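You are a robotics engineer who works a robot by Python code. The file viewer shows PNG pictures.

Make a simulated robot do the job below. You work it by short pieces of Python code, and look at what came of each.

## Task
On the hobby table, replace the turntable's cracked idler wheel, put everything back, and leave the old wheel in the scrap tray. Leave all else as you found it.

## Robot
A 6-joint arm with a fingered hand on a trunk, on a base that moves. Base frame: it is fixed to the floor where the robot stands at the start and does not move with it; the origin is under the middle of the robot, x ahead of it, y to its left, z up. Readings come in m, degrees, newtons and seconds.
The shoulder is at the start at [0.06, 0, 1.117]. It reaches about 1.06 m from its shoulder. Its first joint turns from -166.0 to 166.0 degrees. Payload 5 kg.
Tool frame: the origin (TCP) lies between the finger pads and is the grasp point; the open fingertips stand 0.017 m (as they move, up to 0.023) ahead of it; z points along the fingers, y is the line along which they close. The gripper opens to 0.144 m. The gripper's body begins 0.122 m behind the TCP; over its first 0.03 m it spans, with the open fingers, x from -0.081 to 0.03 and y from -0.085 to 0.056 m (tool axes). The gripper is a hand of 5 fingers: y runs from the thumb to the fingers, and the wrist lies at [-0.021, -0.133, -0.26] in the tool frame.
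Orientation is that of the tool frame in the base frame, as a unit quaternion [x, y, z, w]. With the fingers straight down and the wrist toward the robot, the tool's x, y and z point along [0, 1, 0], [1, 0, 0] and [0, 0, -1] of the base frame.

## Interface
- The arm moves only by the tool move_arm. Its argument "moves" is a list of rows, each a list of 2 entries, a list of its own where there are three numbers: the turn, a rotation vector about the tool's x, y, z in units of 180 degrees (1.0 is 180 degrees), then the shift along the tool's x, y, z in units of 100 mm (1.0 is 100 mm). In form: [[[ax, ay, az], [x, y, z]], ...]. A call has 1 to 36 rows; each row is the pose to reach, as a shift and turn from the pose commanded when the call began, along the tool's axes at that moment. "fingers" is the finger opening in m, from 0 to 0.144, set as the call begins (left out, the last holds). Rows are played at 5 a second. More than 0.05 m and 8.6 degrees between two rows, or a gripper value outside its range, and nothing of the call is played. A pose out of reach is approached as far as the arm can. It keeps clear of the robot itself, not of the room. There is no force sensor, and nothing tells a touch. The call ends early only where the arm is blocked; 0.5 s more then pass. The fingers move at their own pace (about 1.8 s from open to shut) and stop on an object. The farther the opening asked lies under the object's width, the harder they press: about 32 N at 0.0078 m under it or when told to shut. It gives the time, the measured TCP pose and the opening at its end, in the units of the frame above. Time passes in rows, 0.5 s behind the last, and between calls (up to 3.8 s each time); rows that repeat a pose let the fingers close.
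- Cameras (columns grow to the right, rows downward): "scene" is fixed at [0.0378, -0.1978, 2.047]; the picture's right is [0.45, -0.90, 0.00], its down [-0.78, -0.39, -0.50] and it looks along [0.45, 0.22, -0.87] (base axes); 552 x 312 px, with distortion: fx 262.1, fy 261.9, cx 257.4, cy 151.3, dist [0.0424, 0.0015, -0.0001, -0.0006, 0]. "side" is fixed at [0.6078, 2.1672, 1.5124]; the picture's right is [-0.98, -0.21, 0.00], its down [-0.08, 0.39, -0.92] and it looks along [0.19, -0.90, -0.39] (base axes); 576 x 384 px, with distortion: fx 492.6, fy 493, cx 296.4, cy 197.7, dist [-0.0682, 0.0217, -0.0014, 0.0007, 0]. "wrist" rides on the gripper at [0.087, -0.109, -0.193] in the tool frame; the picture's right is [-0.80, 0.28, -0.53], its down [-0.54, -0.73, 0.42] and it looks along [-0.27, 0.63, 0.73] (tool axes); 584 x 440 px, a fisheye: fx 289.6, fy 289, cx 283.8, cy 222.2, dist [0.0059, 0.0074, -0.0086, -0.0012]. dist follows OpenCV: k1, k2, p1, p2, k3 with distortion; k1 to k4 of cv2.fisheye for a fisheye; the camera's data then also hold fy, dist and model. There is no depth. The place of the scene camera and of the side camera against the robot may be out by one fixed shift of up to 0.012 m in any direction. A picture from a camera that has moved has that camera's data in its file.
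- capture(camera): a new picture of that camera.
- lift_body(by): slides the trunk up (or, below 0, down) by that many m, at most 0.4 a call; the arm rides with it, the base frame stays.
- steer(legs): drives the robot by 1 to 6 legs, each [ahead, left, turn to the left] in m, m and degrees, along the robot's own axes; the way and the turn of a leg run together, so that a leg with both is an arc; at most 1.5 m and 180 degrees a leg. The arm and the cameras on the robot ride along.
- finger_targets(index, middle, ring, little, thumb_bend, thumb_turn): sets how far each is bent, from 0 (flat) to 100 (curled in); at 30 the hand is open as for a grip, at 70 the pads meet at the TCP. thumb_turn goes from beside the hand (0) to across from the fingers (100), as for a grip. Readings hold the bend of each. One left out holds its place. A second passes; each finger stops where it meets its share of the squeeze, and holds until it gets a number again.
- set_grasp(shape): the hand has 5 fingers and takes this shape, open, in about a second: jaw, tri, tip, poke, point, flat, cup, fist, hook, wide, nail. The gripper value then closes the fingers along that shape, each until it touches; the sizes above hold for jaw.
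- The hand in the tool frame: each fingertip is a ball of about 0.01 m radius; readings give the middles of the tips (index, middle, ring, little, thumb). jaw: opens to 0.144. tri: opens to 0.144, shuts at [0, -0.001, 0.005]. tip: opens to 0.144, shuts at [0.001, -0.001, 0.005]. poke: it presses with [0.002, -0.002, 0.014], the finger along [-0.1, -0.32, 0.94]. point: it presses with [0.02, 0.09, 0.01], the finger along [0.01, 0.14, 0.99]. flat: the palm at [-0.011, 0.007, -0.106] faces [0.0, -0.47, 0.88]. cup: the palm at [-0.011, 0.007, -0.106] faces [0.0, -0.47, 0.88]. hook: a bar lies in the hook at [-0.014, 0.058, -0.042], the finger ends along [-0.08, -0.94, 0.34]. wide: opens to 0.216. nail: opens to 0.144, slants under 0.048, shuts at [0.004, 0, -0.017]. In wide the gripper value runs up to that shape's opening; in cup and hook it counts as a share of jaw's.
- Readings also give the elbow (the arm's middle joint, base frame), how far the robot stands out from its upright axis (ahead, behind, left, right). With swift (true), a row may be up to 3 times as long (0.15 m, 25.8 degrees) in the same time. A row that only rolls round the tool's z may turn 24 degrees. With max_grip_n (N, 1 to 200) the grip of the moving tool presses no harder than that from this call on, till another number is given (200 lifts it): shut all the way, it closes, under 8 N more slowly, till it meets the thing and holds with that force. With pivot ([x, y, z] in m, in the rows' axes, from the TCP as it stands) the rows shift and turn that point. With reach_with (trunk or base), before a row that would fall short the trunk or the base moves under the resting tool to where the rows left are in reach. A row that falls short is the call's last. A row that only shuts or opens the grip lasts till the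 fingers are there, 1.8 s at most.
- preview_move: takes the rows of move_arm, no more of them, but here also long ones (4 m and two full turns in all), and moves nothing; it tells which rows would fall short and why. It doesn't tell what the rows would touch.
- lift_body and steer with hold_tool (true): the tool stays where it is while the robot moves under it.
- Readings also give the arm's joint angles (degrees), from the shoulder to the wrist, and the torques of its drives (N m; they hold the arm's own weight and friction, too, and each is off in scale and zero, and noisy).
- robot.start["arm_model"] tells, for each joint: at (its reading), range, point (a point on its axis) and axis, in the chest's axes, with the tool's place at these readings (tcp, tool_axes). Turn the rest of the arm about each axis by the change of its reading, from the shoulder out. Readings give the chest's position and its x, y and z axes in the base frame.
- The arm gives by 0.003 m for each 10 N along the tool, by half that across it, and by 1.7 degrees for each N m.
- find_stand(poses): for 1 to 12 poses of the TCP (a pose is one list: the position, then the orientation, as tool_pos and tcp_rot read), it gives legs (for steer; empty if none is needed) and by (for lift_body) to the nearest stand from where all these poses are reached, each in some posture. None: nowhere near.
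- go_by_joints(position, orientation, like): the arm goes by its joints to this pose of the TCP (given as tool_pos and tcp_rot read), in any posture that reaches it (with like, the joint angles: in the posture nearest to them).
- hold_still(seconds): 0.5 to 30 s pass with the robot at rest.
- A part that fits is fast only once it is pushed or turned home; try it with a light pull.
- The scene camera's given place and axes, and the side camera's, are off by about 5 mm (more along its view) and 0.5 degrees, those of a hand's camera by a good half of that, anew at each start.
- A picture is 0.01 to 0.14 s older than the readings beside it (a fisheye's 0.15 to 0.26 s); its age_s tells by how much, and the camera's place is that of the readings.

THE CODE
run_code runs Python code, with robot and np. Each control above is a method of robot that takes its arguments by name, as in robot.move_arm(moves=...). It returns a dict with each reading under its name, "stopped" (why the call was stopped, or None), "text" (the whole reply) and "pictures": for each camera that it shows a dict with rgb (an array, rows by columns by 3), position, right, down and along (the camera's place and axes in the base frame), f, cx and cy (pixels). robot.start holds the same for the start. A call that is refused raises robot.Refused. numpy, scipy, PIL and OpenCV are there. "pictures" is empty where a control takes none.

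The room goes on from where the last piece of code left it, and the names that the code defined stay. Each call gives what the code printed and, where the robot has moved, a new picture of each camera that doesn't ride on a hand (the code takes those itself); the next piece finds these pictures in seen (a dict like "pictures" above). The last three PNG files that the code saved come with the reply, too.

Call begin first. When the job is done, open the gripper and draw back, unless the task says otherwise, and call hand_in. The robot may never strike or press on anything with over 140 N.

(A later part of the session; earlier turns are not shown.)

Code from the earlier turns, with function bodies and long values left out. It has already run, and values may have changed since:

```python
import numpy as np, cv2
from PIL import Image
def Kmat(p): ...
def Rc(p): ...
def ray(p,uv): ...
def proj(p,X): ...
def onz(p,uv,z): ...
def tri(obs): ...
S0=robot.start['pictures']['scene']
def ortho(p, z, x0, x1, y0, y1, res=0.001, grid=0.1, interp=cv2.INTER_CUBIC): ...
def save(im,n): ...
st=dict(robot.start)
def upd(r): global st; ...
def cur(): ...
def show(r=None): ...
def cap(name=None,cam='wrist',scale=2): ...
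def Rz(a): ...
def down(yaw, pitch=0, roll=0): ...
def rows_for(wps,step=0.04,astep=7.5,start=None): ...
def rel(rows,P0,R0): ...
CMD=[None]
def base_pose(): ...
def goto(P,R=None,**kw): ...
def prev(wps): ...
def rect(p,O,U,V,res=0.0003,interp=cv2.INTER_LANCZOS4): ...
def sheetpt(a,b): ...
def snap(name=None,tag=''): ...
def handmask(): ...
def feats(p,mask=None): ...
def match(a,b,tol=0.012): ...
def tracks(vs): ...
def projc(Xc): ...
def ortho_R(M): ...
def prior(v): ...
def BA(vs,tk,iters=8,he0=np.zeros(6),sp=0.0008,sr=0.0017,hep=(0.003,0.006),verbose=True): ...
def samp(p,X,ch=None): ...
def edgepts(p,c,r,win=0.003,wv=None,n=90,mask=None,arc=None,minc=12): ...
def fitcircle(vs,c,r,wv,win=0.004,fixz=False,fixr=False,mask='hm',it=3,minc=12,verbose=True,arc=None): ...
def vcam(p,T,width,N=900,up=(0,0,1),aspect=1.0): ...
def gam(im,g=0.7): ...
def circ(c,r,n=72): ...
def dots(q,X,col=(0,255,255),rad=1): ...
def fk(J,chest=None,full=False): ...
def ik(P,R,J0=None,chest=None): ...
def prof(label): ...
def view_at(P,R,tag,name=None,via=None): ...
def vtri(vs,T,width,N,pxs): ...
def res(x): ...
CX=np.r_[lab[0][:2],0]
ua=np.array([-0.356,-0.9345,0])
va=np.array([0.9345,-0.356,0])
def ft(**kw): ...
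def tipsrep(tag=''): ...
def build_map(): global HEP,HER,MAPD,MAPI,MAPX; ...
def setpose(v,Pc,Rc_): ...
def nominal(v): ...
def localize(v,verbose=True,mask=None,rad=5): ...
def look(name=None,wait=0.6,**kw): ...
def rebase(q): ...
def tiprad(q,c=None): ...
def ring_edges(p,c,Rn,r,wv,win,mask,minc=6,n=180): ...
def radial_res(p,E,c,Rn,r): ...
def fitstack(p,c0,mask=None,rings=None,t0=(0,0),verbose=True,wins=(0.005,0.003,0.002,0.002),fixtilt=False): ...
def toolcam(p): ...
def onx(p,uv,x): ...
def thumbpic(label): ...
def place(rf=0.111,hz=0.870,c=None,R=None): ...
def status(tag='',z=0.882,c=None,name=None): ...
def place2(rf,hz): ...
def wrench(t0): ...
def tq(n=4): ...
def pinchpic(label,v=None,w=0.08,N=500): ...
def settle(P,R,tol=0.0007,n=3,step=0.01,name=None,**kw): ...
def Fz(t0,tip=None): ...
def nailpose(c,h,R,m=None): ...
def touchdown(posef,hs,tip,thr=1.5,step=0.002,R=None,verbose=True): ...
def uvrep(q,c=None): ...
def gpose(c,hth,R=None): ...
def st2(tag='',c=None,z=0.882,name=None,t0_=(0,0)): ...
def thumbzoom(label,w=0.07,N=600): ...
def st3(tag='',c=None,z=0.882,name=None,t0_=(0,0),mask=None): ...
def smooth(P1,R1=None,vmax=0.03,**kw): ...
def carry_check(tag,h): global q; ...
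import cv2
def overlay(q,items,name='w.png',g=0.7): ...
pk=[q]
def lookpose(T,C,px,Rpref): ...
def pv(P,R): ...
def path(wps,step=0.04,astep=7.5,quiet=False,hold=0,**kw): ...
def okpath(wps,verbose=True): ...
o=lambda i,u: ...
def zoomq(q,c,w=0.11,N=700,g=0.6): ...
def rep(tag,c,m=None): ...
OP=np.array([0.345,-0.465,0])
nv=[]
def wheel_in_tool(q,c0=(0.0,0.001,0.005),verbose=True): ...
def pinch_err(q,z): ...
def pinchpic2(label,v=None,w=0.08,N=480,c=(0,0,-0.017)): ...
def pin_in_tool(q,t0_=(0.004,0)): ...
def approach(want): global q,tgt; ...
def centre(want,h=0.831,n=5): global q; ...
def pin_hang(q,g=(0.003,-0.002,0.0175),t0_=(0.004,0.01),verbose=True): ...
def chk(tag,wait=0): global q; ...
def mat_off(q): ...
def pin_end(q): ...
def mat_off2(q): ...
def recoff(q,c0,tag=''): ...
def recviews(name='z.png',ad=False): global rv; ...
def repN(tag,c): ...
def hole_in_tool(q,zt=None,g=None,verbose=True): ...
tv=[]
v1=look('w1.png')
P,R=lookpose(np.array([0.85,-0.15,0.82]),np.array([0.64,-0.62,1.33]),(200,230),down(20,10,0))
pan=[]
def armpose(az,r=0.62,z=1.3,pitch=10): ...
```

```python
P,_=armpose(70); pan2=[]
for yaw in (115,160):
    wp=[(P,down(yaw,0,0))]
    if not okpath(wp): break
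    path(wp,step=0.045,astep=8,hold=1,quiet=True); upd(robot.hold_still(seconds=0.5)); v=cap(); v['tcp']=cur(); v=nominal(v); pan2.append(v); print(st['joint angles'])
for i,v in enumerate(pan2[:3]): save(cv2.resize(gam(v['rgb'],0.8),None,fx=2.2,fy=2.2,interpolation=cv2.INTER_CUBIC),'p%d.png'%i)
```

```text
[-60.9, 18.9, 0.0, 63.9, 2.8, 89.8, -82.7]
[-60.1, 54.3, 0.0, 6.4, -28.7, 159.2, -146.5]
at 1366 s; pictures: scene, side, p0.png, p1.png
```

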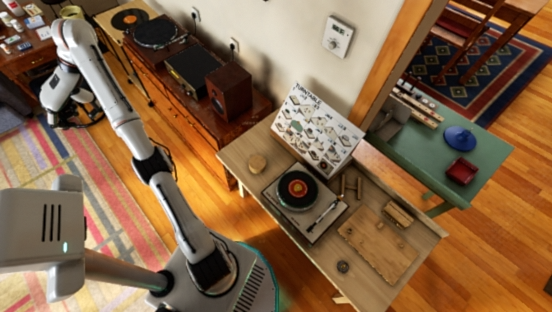

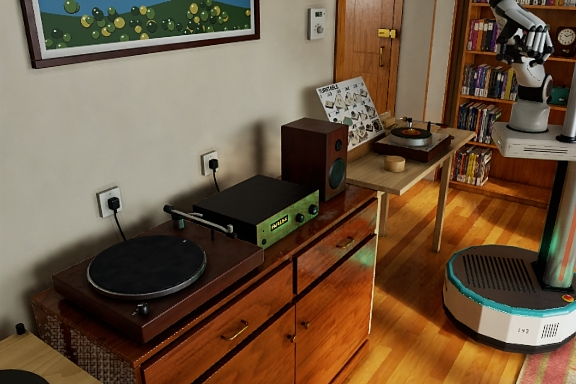

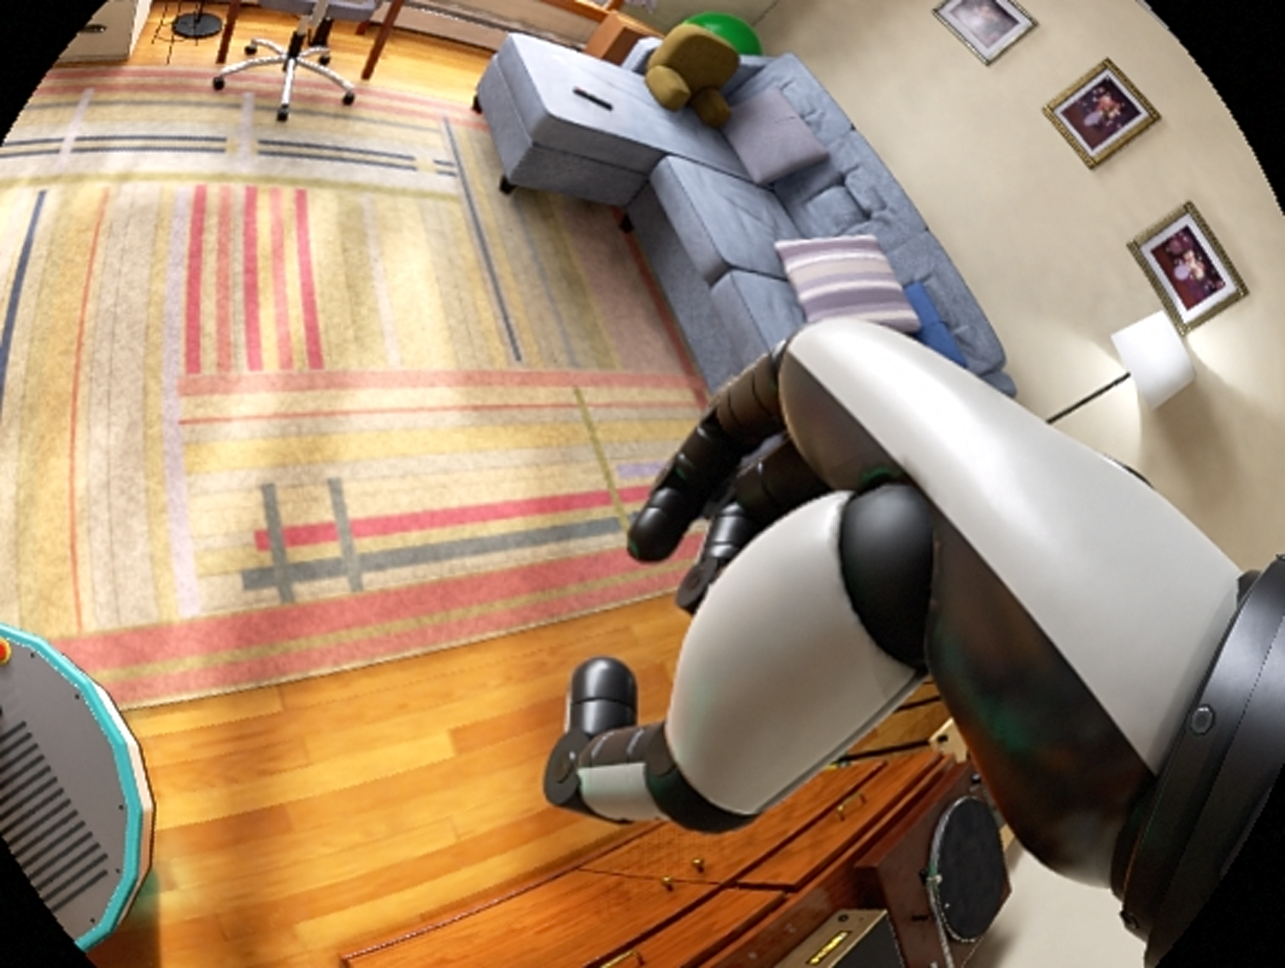

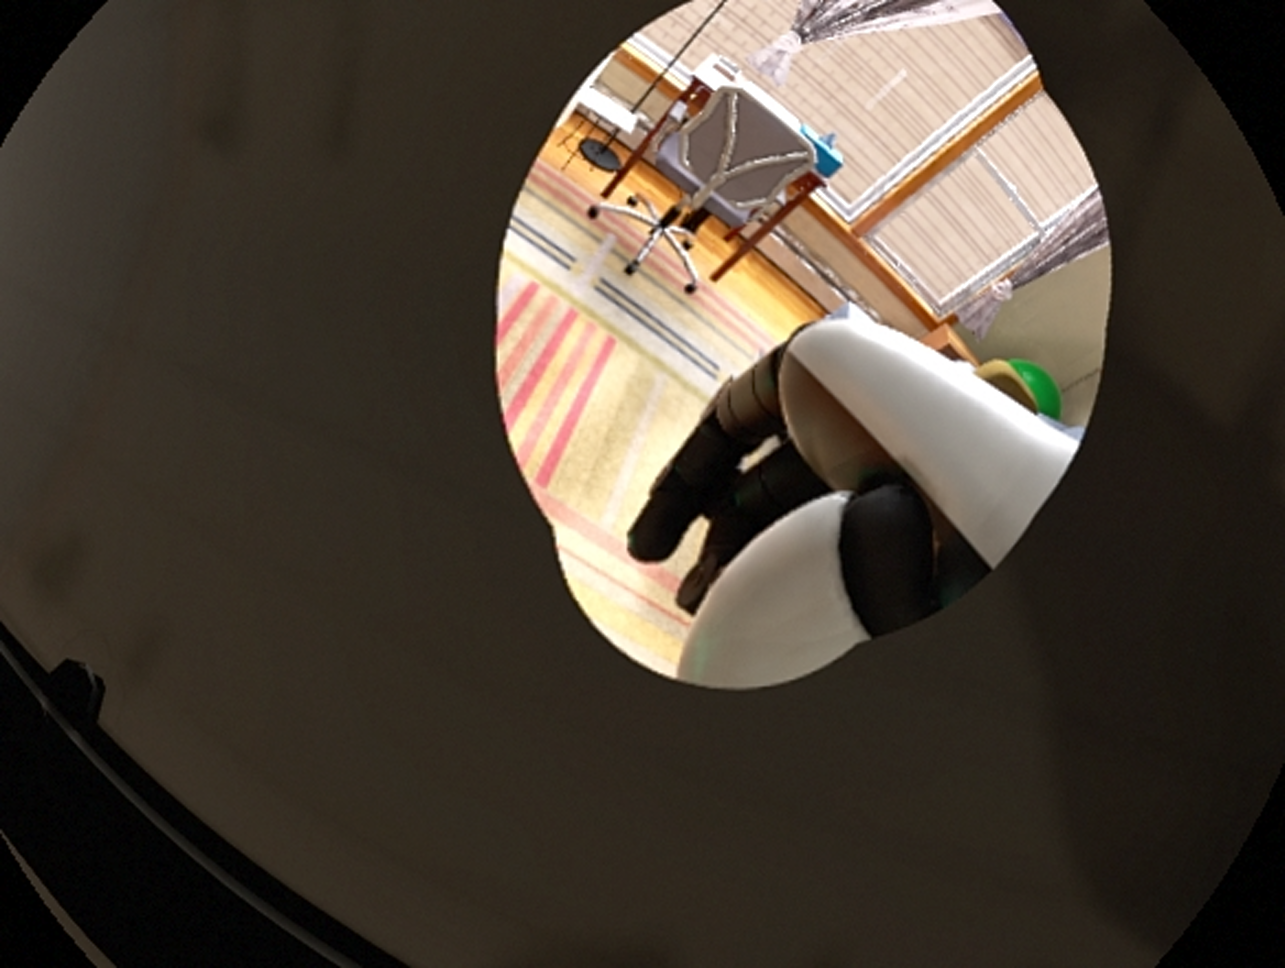

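```python
print(st['joint torques'],st['stopped'],cur()[0]-base_pose()[0])
P,_=armpose(70)
path([(P,down(115,0,0)),(P,down(70,5,0))],step=0.045,astep=7,hold=1)
print(st['joint torques'])
wp=[armpose(a) for a in (50,30,10,-10)]; print(okpath(wp)); path(wp,step=0.045,astep=8,hold=1)
q=look('w.png')
```

```text
[-0.65, -23.46, -0.56, -12.62, 2.84, 1.96, -0.04] None [ 0.0007  0.0013 -0.0007]
SHORT time_s: 1367.0
tool_pos: [0.2734, 0.5832, 1.3015]
tcp_rot: [-0.529, 0.848, 0.001, 0.003]
width: 0.0422
shape: nail
bend: [68.0, 93.0, 95.0, 96.0, 48.0, 100.0]
fingertips: [[0.002, 0.0329, -0.0162], [-0.0121, -0.005, -0.0668], [-0.0354, -0.0108, -0.0786], [-0.0521, -0.0127, -0.0885], [0.0037, -0.0326, -0.0182]]
joint angles: [-59.9, 57.1, 0.0, 0.6, -31.4, 162.5, -145.4]
joint torques: [-1.17, -23.75, -0.68, -12.25, 2.6, 2.11, -0.1]
elbow: [0.2185, 0.2738, 1.3054]
out of reach, approached as far as the arm can: row 1 (row 1: joint 3, 5 at its end (1 is at the shoulder); short by 0.002 m and 3.0 
Traceback (most recent call last):
  File "code177", line 3, in <module>
    path([(P,down(115,0,0)),(P,down(70,5,0))],step=0.045,astep=7,hold=1)
    ~~~~^^^^^^^^^^^^^^^^^^^^^^^^^^^^^^^^^^^^^^^^^^^^^^^^^^^^^^^^^^^^^^^^
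  File "code113", line 13, in path
    CMD[0]=None; print('SHORT',r['text'][:600]); raise RuntimeError('short')
                                                 ^^^^^^^^^^^^^^^^^^^^^^^^^^^
RuntimeError: short
at 1367 s; pictures: scene, side
```

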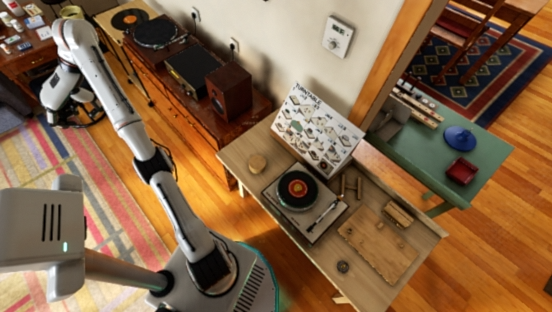

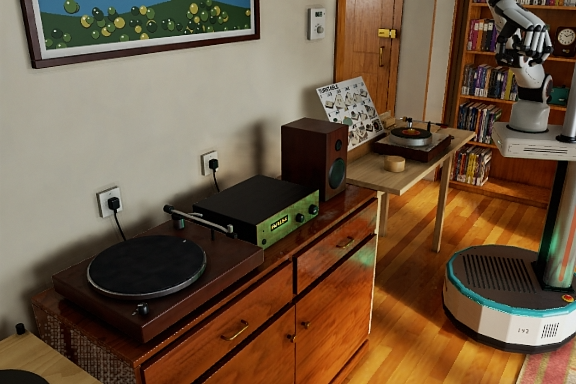

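```python
P,_=armpose(70)
r=upd(robot.go_by_joints(position=P.tolist(),orientation=down(115,0,0).as_quat().tolist(),like=[-60.9,18.9,0.0,63.9,2.8,89.8,-82.7])); CMD[0]=None
print(r['stopped'],st['joint angles'],st['tool_pos'])
wp=[armpose(a) for a in (70,50,30,10,-10)]
if okpath(wp): path(wp,step=0.045,astep=8,hold=1)
q=look('w.png')
```

```text
None [-61.0, 19.5, 0.0, 63.3, 2.7, 90.6, -82.9] [0.2725, 0.5847, 1.299]
t 1377 pos [ 0.6695 -0.112   1.2992] err mm [-1.1 -4.3 -0.8] deg [ 0.09  0.05 -0.34] w 0.0422 J [11.5, -4.5, 0.0, 95.1, -11.8, 48.5, -14.5]
loc n 363 inl 269 med 0.41 shift mm [-0.5 -0.6 -0.3] tcp [ 0.6687 -0.1119  1.2994] vs cmd mm [-1.9 -4.2 -0.6] deg [-0.02  0.03 -0.15]
at 1377 s; pictures: scene, side, w.png
```

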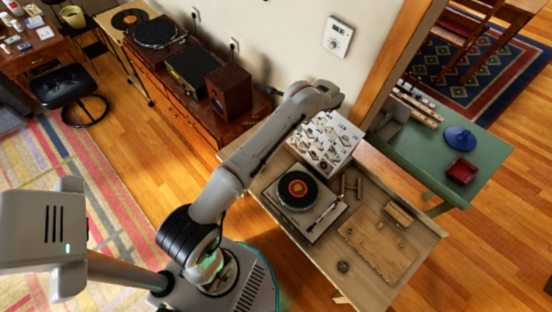

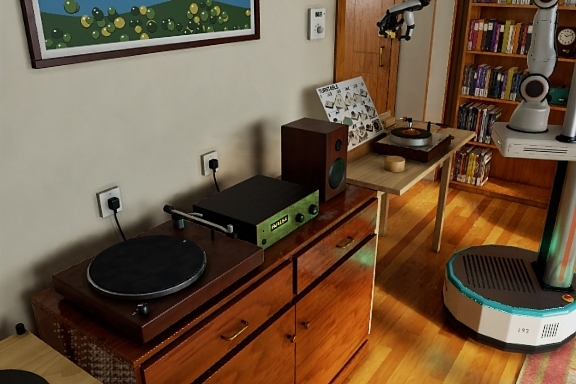

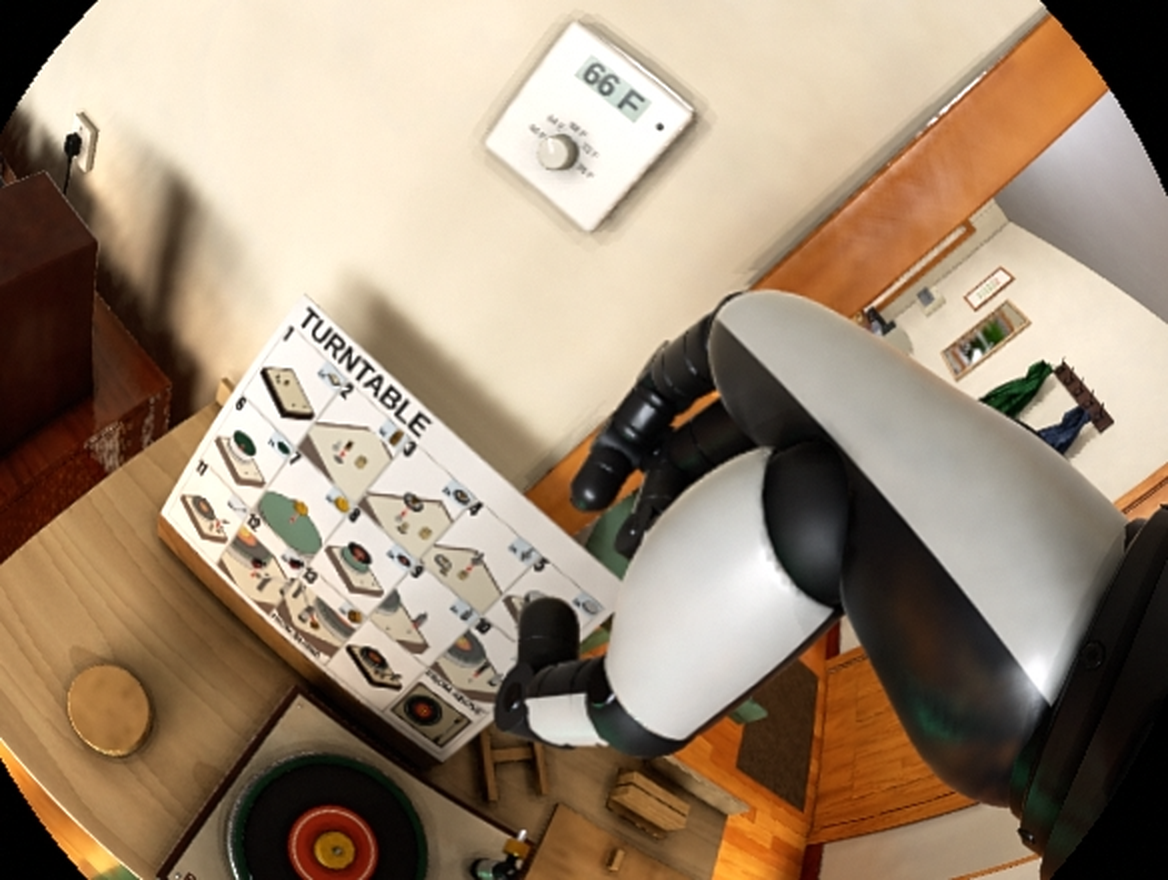

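```python
V,e=tri([(pk[0],(305/2,450/2)),(pan[1],(455/2.2,755/2.2))]); print('virtual',V,e)
# sideboard side plane from its top edge
c,e=tri([(pk[0],(552/2,295/2)),(pan[0],(192/2.2,428/2.2))]); print('sideboard rear corner',c,e,'u',(c-CX)@ua,'v',(c-CX)@va)
real=V-2*((V-c)@ua)*ua; print('real',real,'u',(real-CX)@ua,'v',(real-CX)@va)
S=robot.start['pictures']; print(S.keys())
Image.fromarray(gam(S['scene']['rgb'],0.8)).resize((552*3,312*3),Image.LANCZOS).save('sc2.png')
save(np.hstack([vcam(v,V,0.5,600)['rgb'] for v in (pk[0],pan[1])]),'z.png')
```

```text
virtual [0.708  0.2865 0.9241] [array([-8. ,  7.6]), array([ 3. , -1.1])]
sideboard rear corner [1.0603 0.2123 0.7699] [array([0. , 0.5]), array([-0.1, -0.3])] u -0.523498638716642 v 0.34529727355201284
real [0.7479 0.3913 0.9241] u -0.5795442705773739 v -0.01042600987917847
dict_keys(['scene', 'wrist', 'side'])
at 1377 s; pictures: sc2.png, z.png
```

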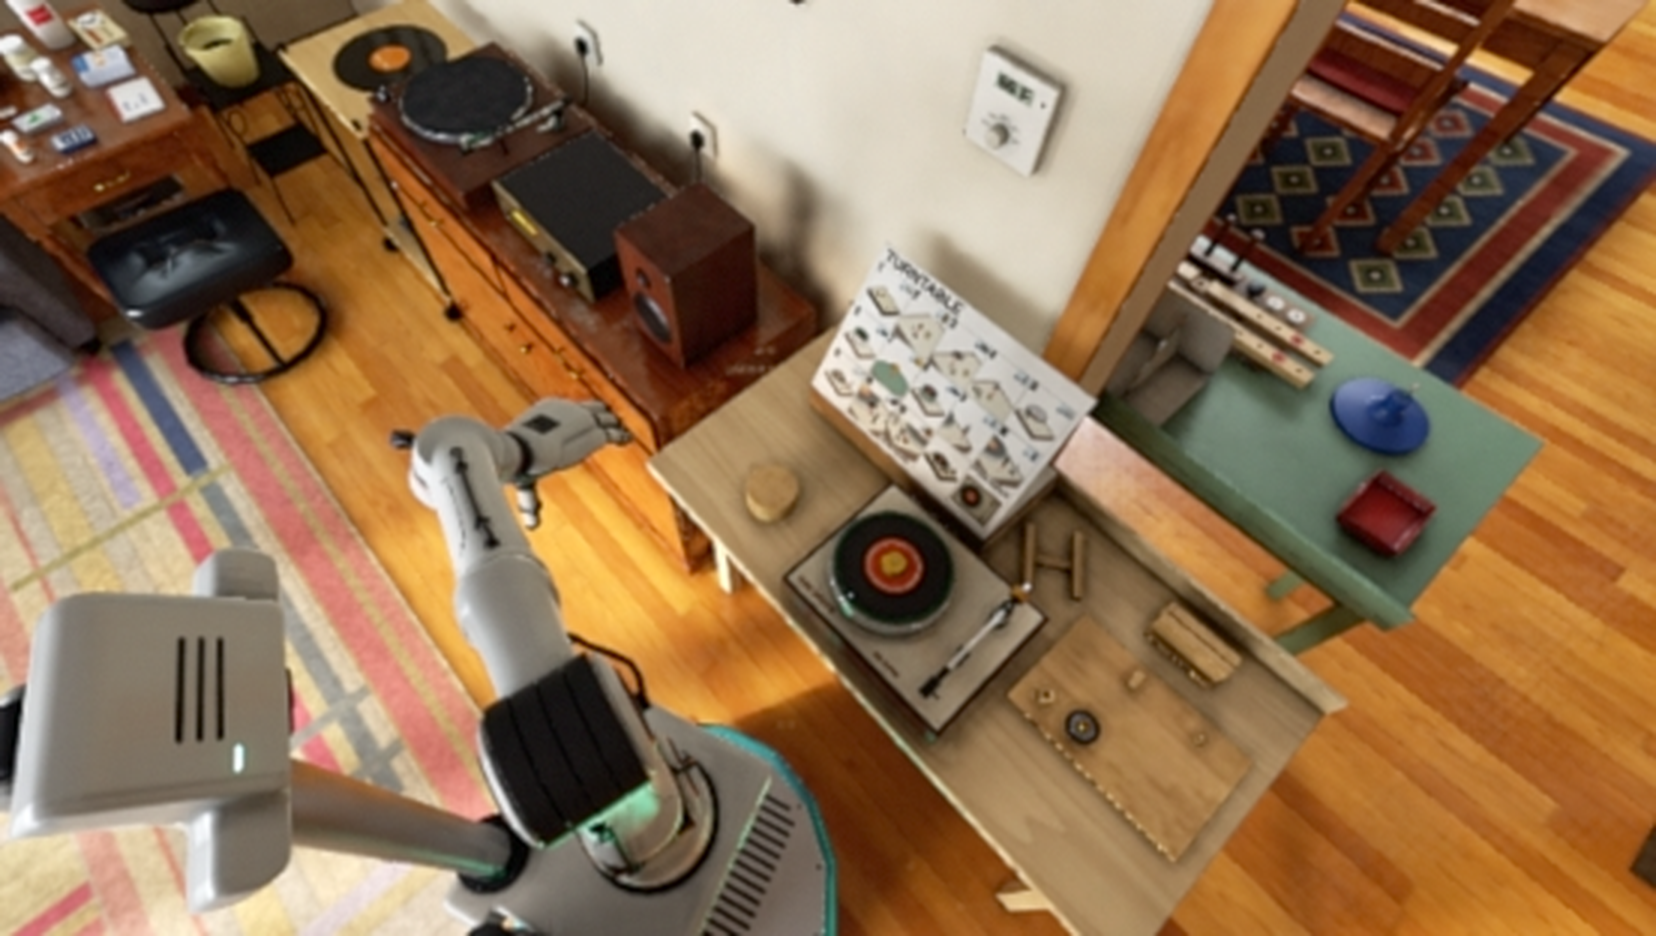

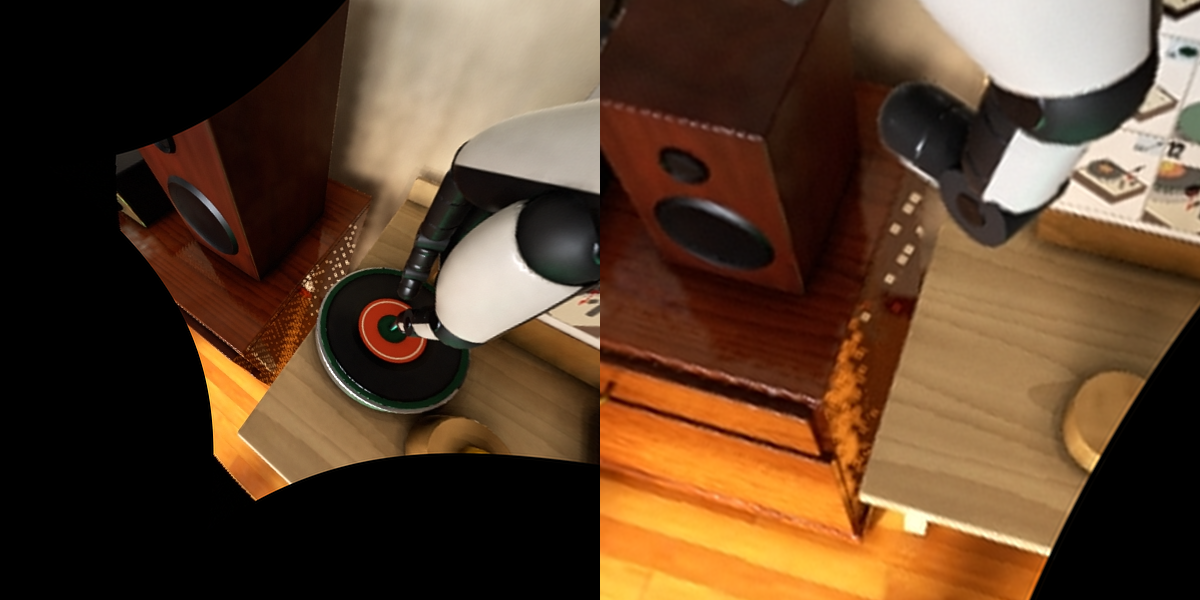

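```python
s=cap(None,'scene')
a=ortho(dict(S0,rgb=robot.start['pictures']['scene']['rgb']),0.79,0.25,0.85,-0.9,-0.3,0.001); b=ortho(dict(S0,rgb=s['rgb']),0.79,0.25,0.85,-0.9,-0.3,0.001)
c=ortho(nv[0],0.79,0.25,0.85,-0.9,-0.3,0.001); d=ortho(v1,0.79,0.25,0.85,-0.9,-0.3,0.001)
save(gam(np.vstack([np.hstack([a,b]),np.hstack([c,d])])),'z.png')
```

```text
at 1377 s; pictures: z.png
```

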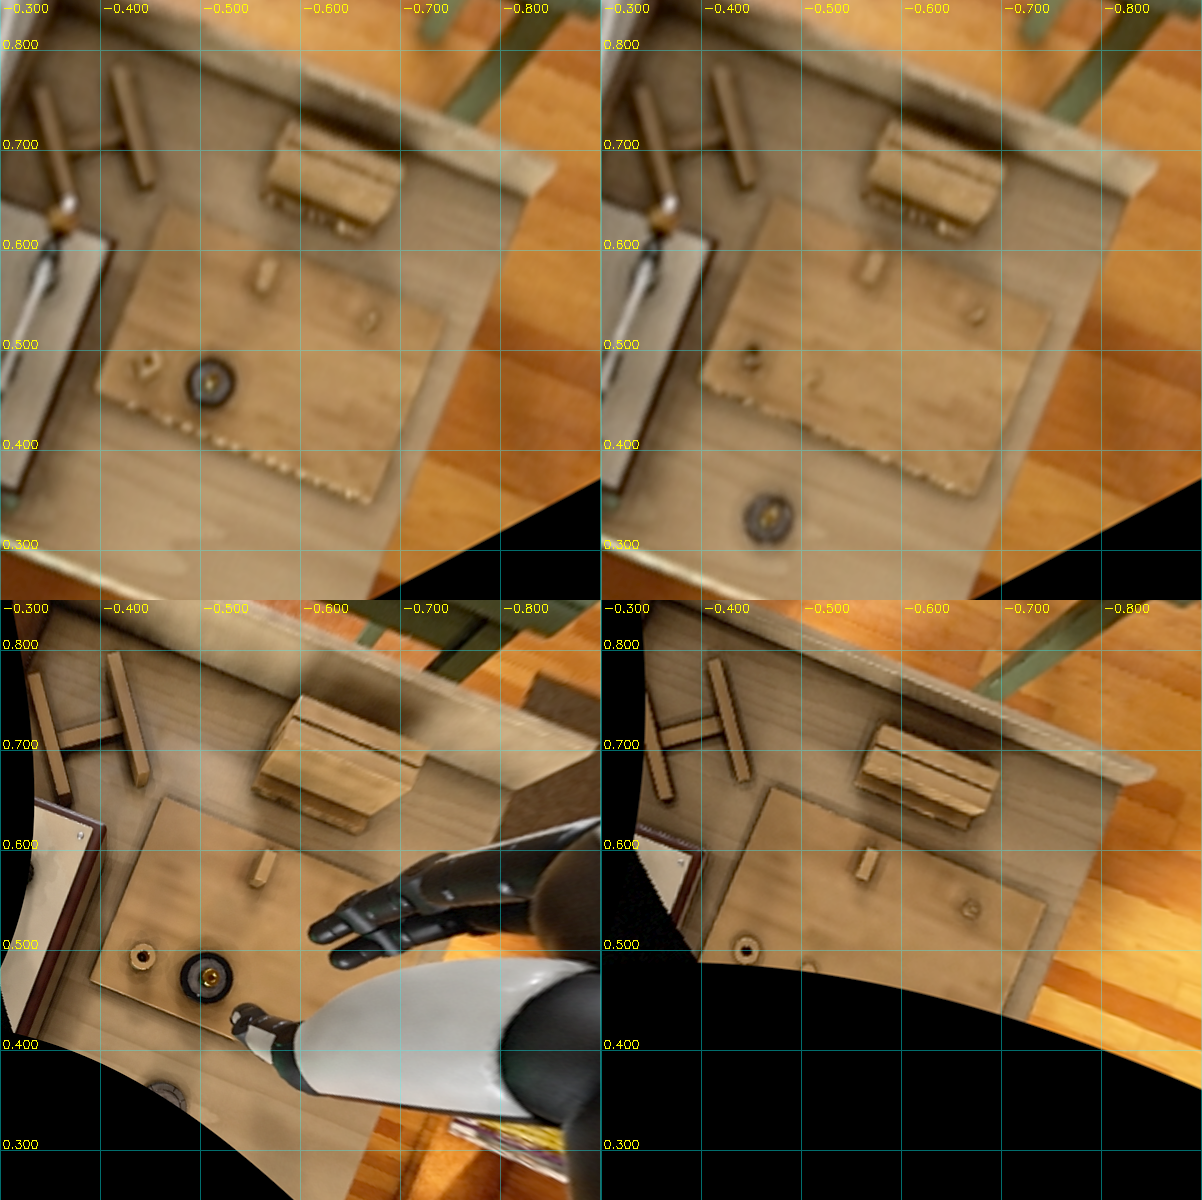

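```python
pan3=[]
for azs,dy in (([-30,-50,-65],0),([-80,-95],-10),([-95],-45)):
    wp=[(armpose(a)[0],down(a+dy,10,0)) for a in azs]
    if not okpath(wp): break
    path(wp,step=0.045,astep=8,hold=1,quiet=True); upd(robot.hold_still(seconds=0.5)); v=cap(); v['tcp']=cur(); v=nominal(v); pan3.append(v); print(st['joint angles'])
for i,v in enumerate(pan3[:3]): save(cv2.resize(gam(v['rgb'],0.8),None,fx=2.2,fy=2.2,interpolation=cv2.INTER_CUBIC),'p%d.png'%i)
```

```text
[70.2, -4.8, 0.0, 95.2, -7.0, 49.1, -20.3]
[96.9, -3.7, 0.0, 94.1, -21.5, 49.7, -0.4]
[84.5, 3.9, 0.0, 85.6, -63.1, 77.5, 43.7]
at 1387 s; pictures: scene, side, p0.png, p1.png, p2.png
```

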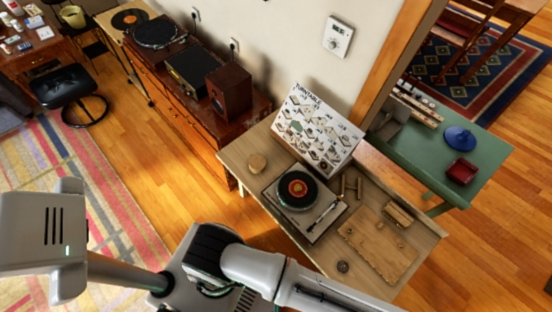

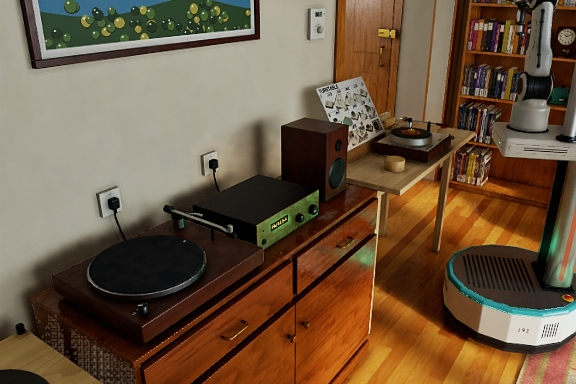

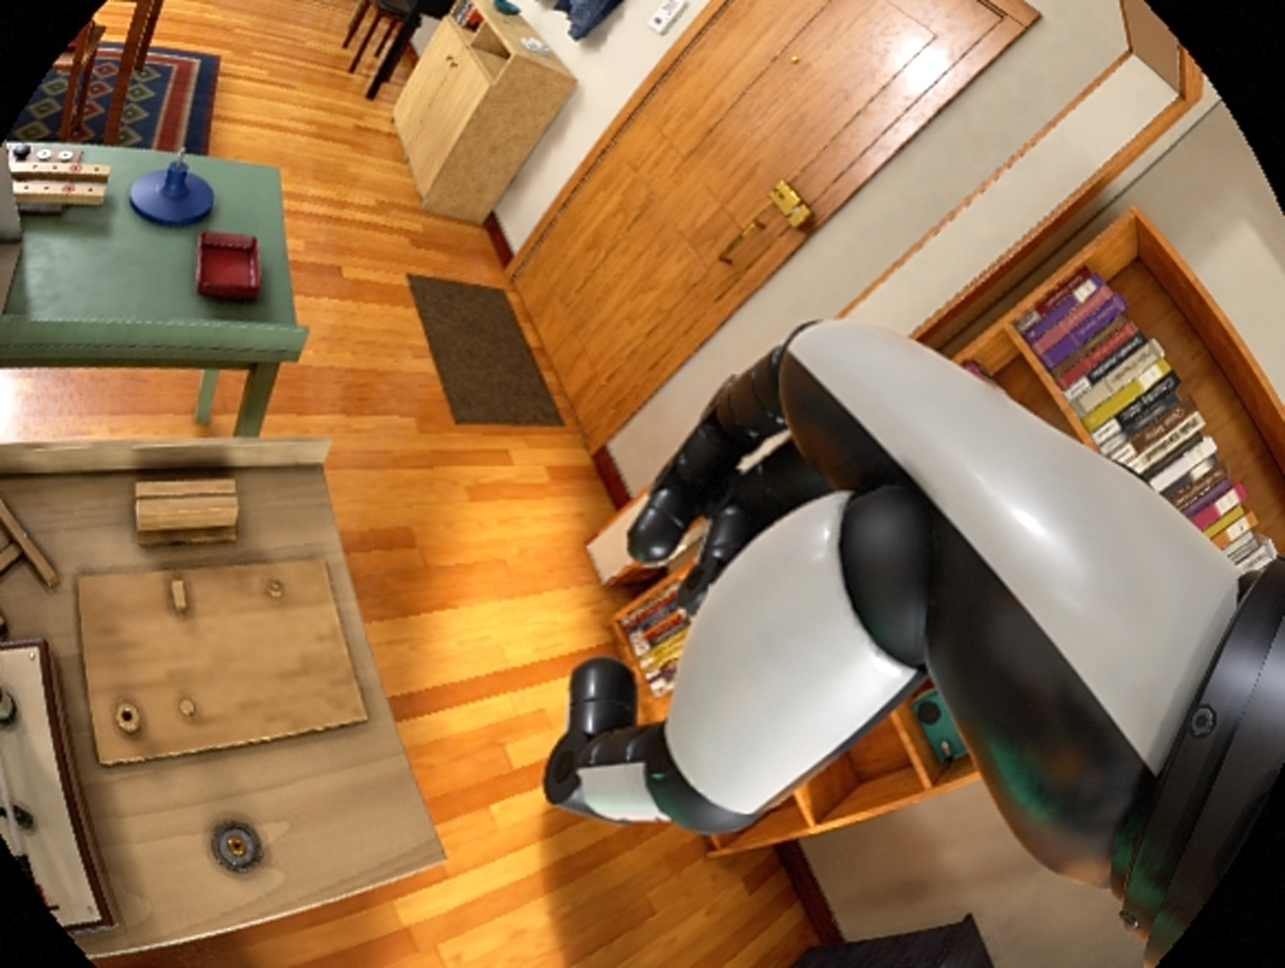

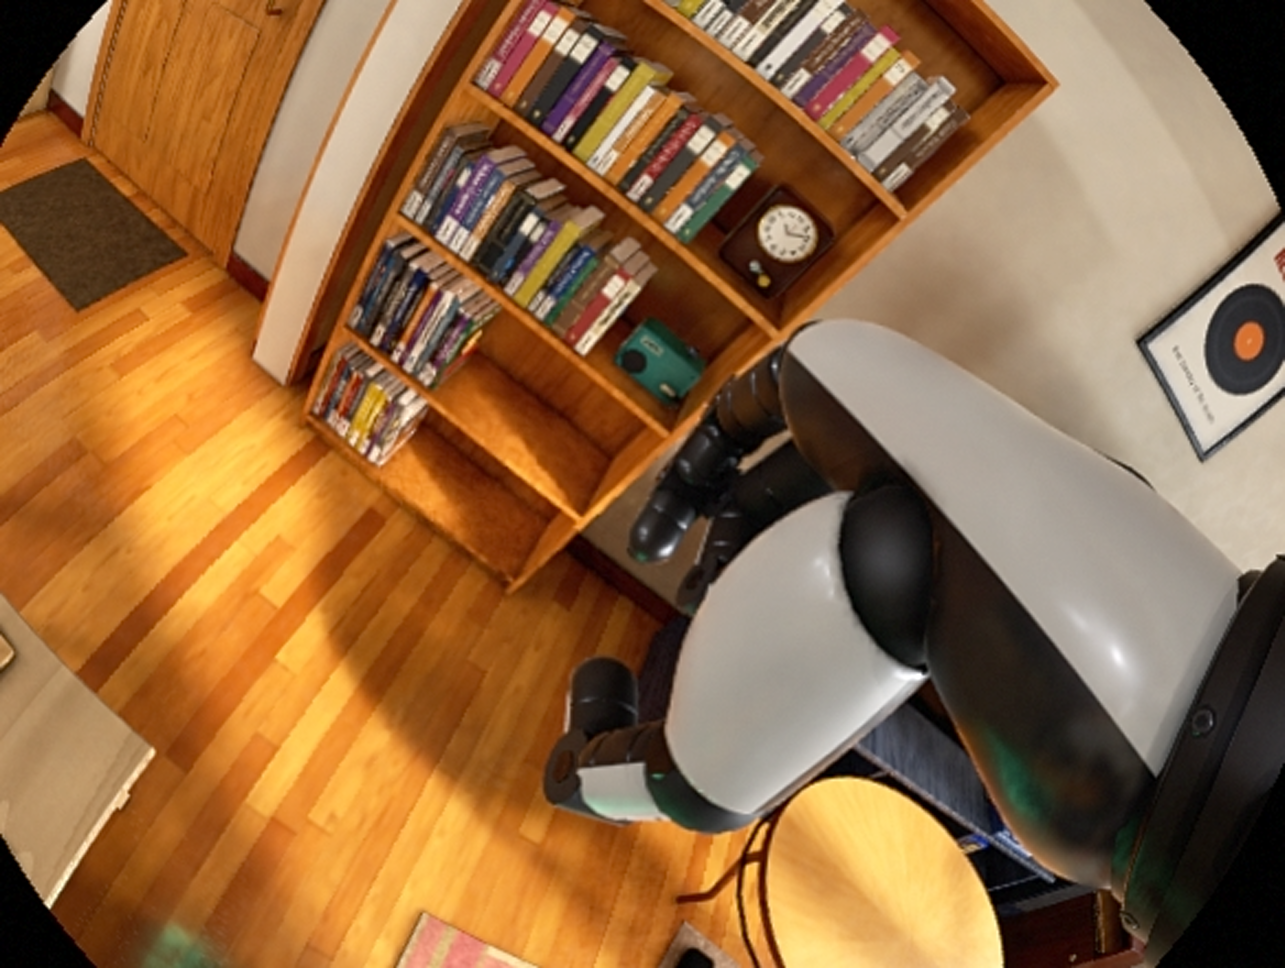

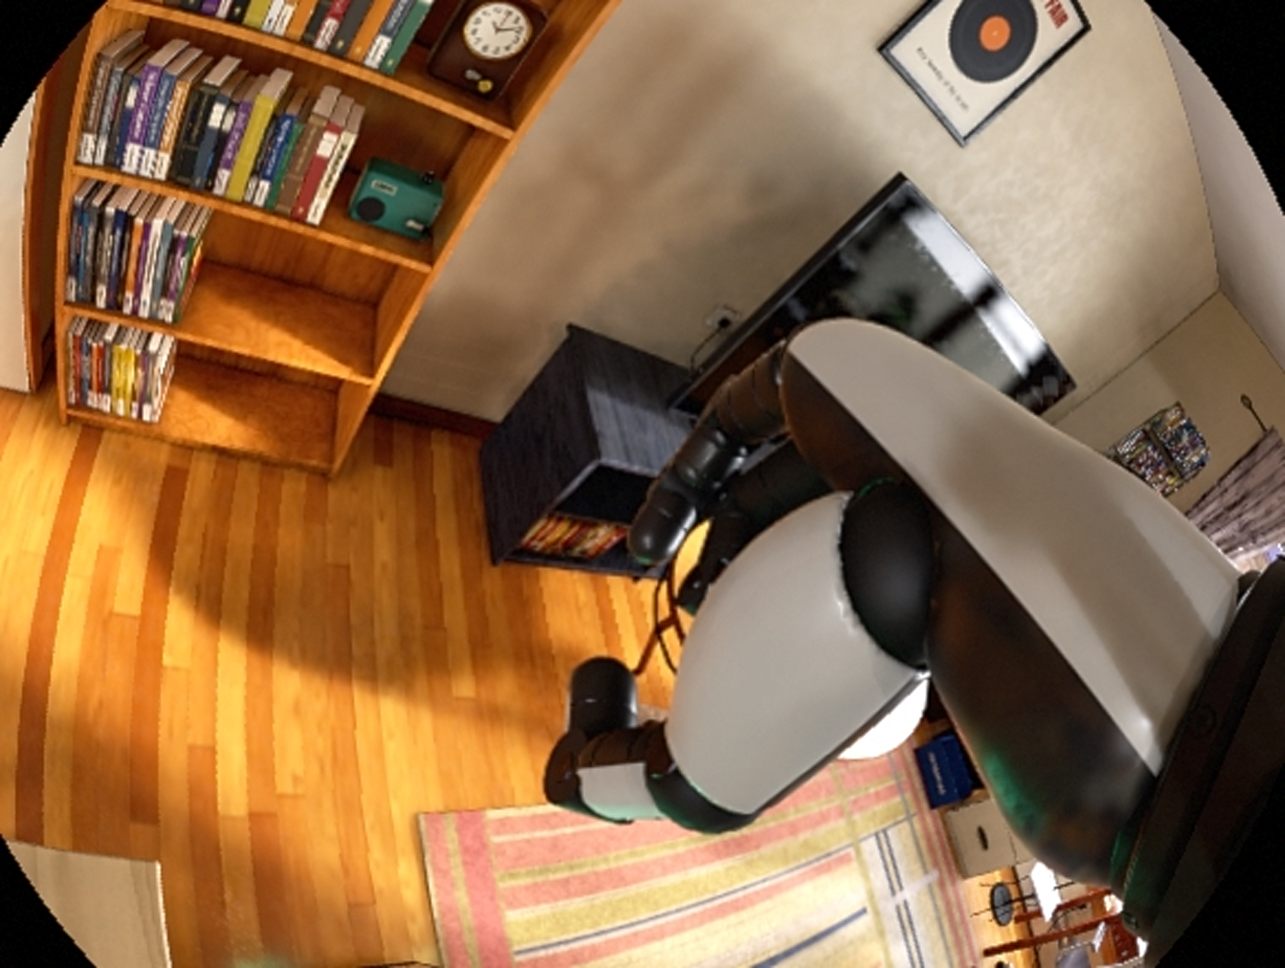

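```python
k=2.2
F=lambda v,u: onz(v,np.array(u,float)/k,0)[:2].round(3)
print('shelf corners',F(pan3[1],(305,420)),F(pan3[1],(508,592)),F(pan3[2],(60,422)),F(pan3[2],(330,475)),F(pan3[0],(708,855)))
print('wall stub',F(pan3[1],(252,360)),F(pan3[1],(287,387)),F(pan3[0],(585,548)),F(pan3[0],(603,587)))
print('mat',[F(pan3[0],u) for u in [(408,274),(503,289),(566,427),(455,425)]])
print('stool leg',F(pan3[1],(678,900)),'tv stand',F(pan3[2],(493,565)),'rug corner',F(pan3[2],(420,813)))
print('green far leg',F(pan3[0],(200,422)),'near leg (scene)',onz(S0,np.array([350+470/6,60+945/6]),0), onz(S0,np.array([350+450/6,60+830/6]),0))
def T3(obs): X,e=tri(obs); print(X.round(3),np.round(e,1).tolist()); return X
s6=lambda u:(350+u[0]/6-0.42,60+u[1]/6-0.42)
print('green corners');G1=T3([(pan3[0],(280/k,168/k)),(v1,(469/2,309/2)),(S0,s6((990,522)))])
G2=T3([(pan3[0],(309/k,329/k)),(v1,(449/2,516/2)),(S0,s6((728,877)))])
print('hobby corners');H1=T3([(pan3[0],(330/k,439/k)),(v1,(436/2,656/2))]); H2=T3([(pan3[0],(447/k,860/k)),(pan3[1],(155/k,750/k))])
ims=[]
for v in (pan3[0],v1,dict(S0,rgb=seen['scene']['rgb'])):
    vv=zoomq(v,[1.05,-0.87,0.81],0.25,500,0.7); ims.append(vv)
save(np.hstack([i['rgb'] for i in ims]),'z.png'); trv=ims
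m=[ortho(v,0,-1.0,1.8,-2.3,0.5,0.004,grid=0.2) for v in (pan3[0],pan3[1])]
save(np.hstack(m),'m.png')
```

```text
shelf corners [ 0.167 -1.789] [-0.551 -1.463] [ 0.186 -1.764] [-0.552 -1.472] [-0.554 -1.466]
wall stub [ 0.401 -1.928] [ 0.261 -1.882] [ 0.404 -1.931] [ 0.267 -1.878]
mat [array([ 1.693, -2.121]), array([ 1.522, -2.555]), array([ 0.811, -2.27 ]), array([ 0.99, -1.82])]
stool leg [-1.121 -0.608] tv stand [-0.935 -1.085] rug corner [-0.391 -0.546]
green far leg [ 1.308 -1.046] near leg (scene) [ 1.1523 -1.1201  0.    ] [ 1.302  -1.0737  0.    ]
green corners
[ 1.358 -1.12   0.764] [[-0.2, 0.3], [0.5, 0.2], [-0.1, -0.3]]
[ 0.871 -0.926  0.801] [[0.3, 1.1], [0.4, 0.4], [0.1, -1.0]]
hobby corners
[ 0.674 -0.836  0.821] [[0.1, -0.1], [-0.2, 0.0]]
[ 0.186 -0.632  0.777] [[-0.2, 0.5], [-0.1, -0.6]]
at 1387 s; pictures: z.png, m.png
```

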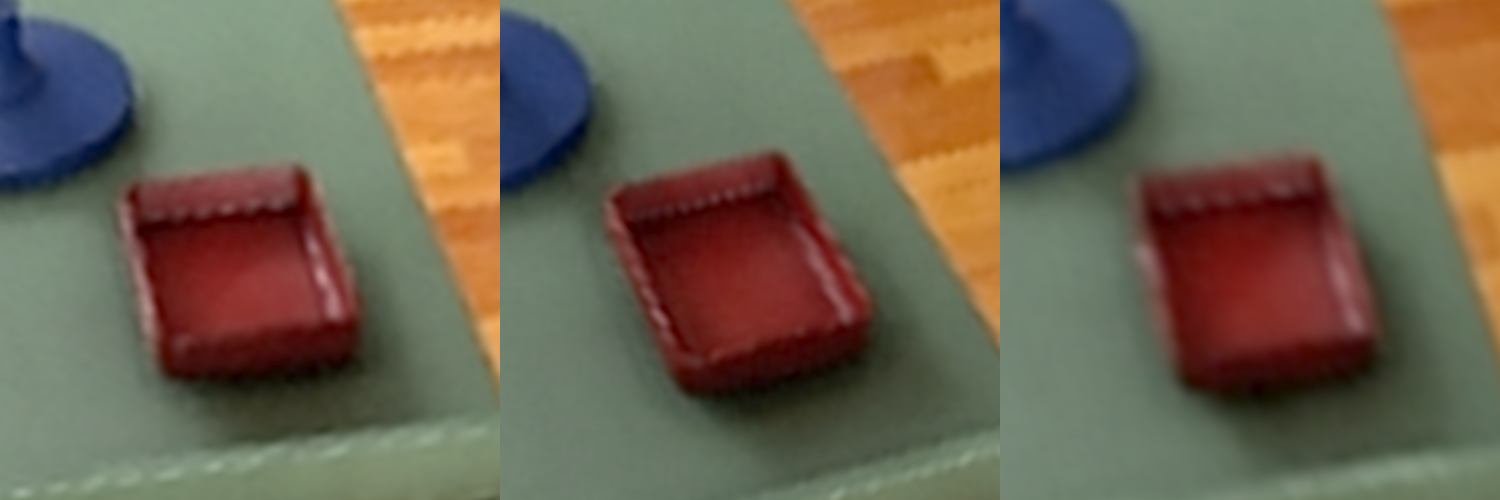

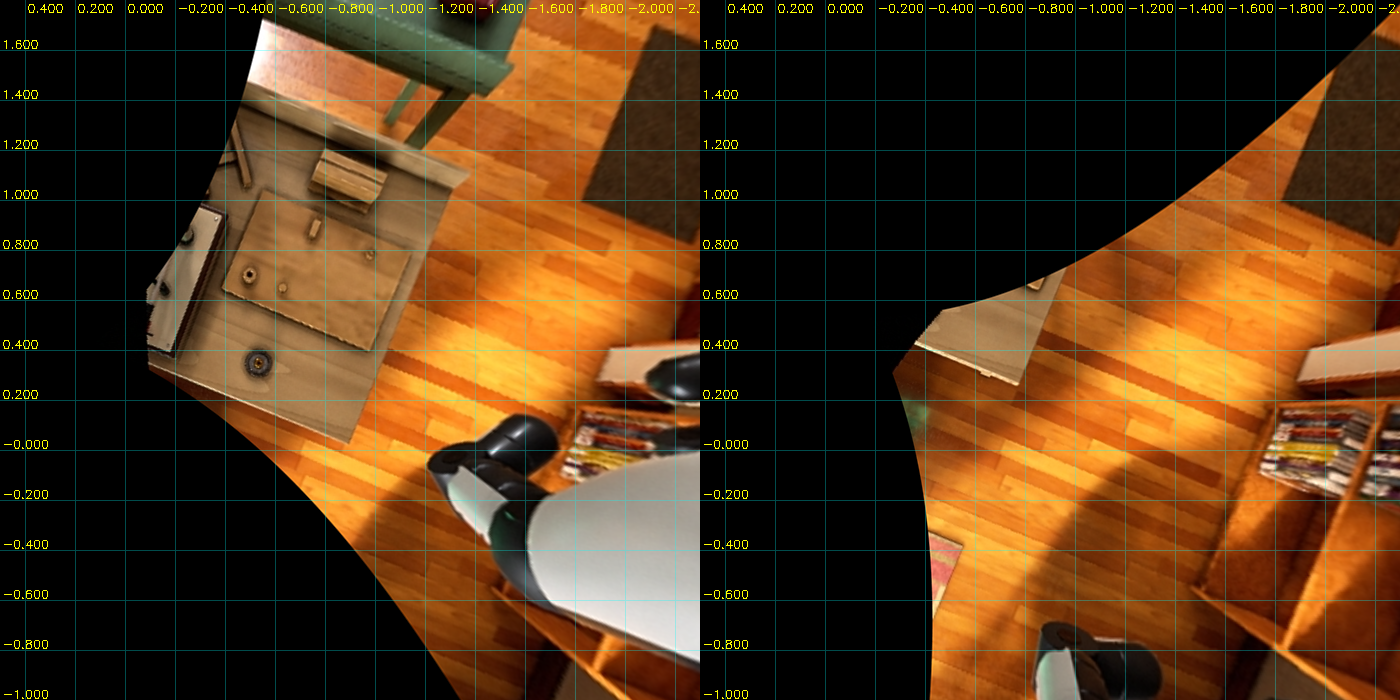

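```python
TC=[T3([(trv[0],a),(trv[1],b),(trv[2],c)]) for a,b,c in [((118,190),(107,195),(135,175)),((302,165),(280,150),(322,155)),((362,315),(372,308),(383,328)),((163,348),(178,367),(178,355))]]
TC=np.array(TC); print('centre',TC.mean(0),'sides',[np.linalg.norm(TC[i]-TC[(i+1)%4]).round(3) for i in range(4)],'long axis az',np.degrees(np.arctan2(*((TC[0]+TC[1]-TC[2]-TC[3])[[1,0]]))))
wp=[(armpose(-90)[0],down(-95,5,0)),(armpose(-70)[0],down(-65,0,0)),(np.array([0.38,-0.51,1.2]),down(-50,0,0))]
if okpath(wp):
    path(wp,step=0.045,astep=8,quiet=True)
    upd(robot.lift_body(by=-0.25)); CMD[0]=None; print(st['tool_pos'],st['chest position'])
    ov=[]; ims=[]
    for yaw,off,z in [(-80,[-0.04,0.03,0],0.86),(-25,[-0.04,0.03,0],0.86),(-50,[-0.03,0.03,0],0.85)]:
        R=down(yaw,0,0); P=np.array([OP[0],OP[1],z])+R.apply(off)
        if not okpath([(P,R)]): continue
        path([(P,R)],step=0.025,astep=7,hold=1,quiet=True); v=look(); ov.append(v)
        v['vv']=zoomq(v,OP+[0,0,0.79],0.08,480,0.6); ims.append(v['vv']['rgb'])
    save(np.hstack(ims),'z.png')
    co,ro=fitcircle(ov,OP+[0,0.001,0.7875],0.0181,(-1,-1,-1),win=0.004,mask=None,it=4)
```

```text
[ 1.135 -0.848  0.804] [[8.3, -0.1], [3.6, -2.0], [-12.3, 1.9]]
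[ 1.098 -0.938  0.805] [[6.8, 3.4], [6.0, 1.1], [-13.1, -5.2]]
[ 0.992 -0.903  0.79 ] [[8.3, 5.2], [4.9, 0.9], [-13.0, -6.5]]
[ 1.03  -0.808  0.787] [[3.9, 2.1], [5.0, -3.2], [-9.1, 0.6]]
centre [ 1.0635 -0.8744  0.7966] sides [np.float64(0.098), np.float64(0.113), np.float64(0.102), np.float64(0.113)] long axis az -19.459994869202202
[0.3744, -0.512, 0.9533] [0.0106, -0.0116, 0.8996]
loc n 95 inl 54 med 0.53 shift mm [-0.2  0.5 -0.2] tcp [ 0.3105 -0.5022  0.8582] vs cmd mm [-0.3 -0.7 -1.8] deg [-0.06 -0.12  0.06]
loc n 136 inl 86 med 0.49 shift mm [-0.8  0.2 -0.9] tcp [ 0.3544 -0.515   0.8581] vs cmd mm [-0.9 -1.  -1.9] deg [-0.04 -0.16 -0.13]
loc n 89 inl 56 med 0.44 shift mm [-0.1  0.3 -0.2] tcp [ 0.3405 -0.5082  0.8482] vs cmd mm [-0.8 -1.  -1.8] deg [0.1  0.1  0.07]
c [ 0.3405 -0.462   0.7876] r 0.0179 n [90, 90, 90] mad mm 0.29
at 1401 s; pictures: scene, side, z.png
```

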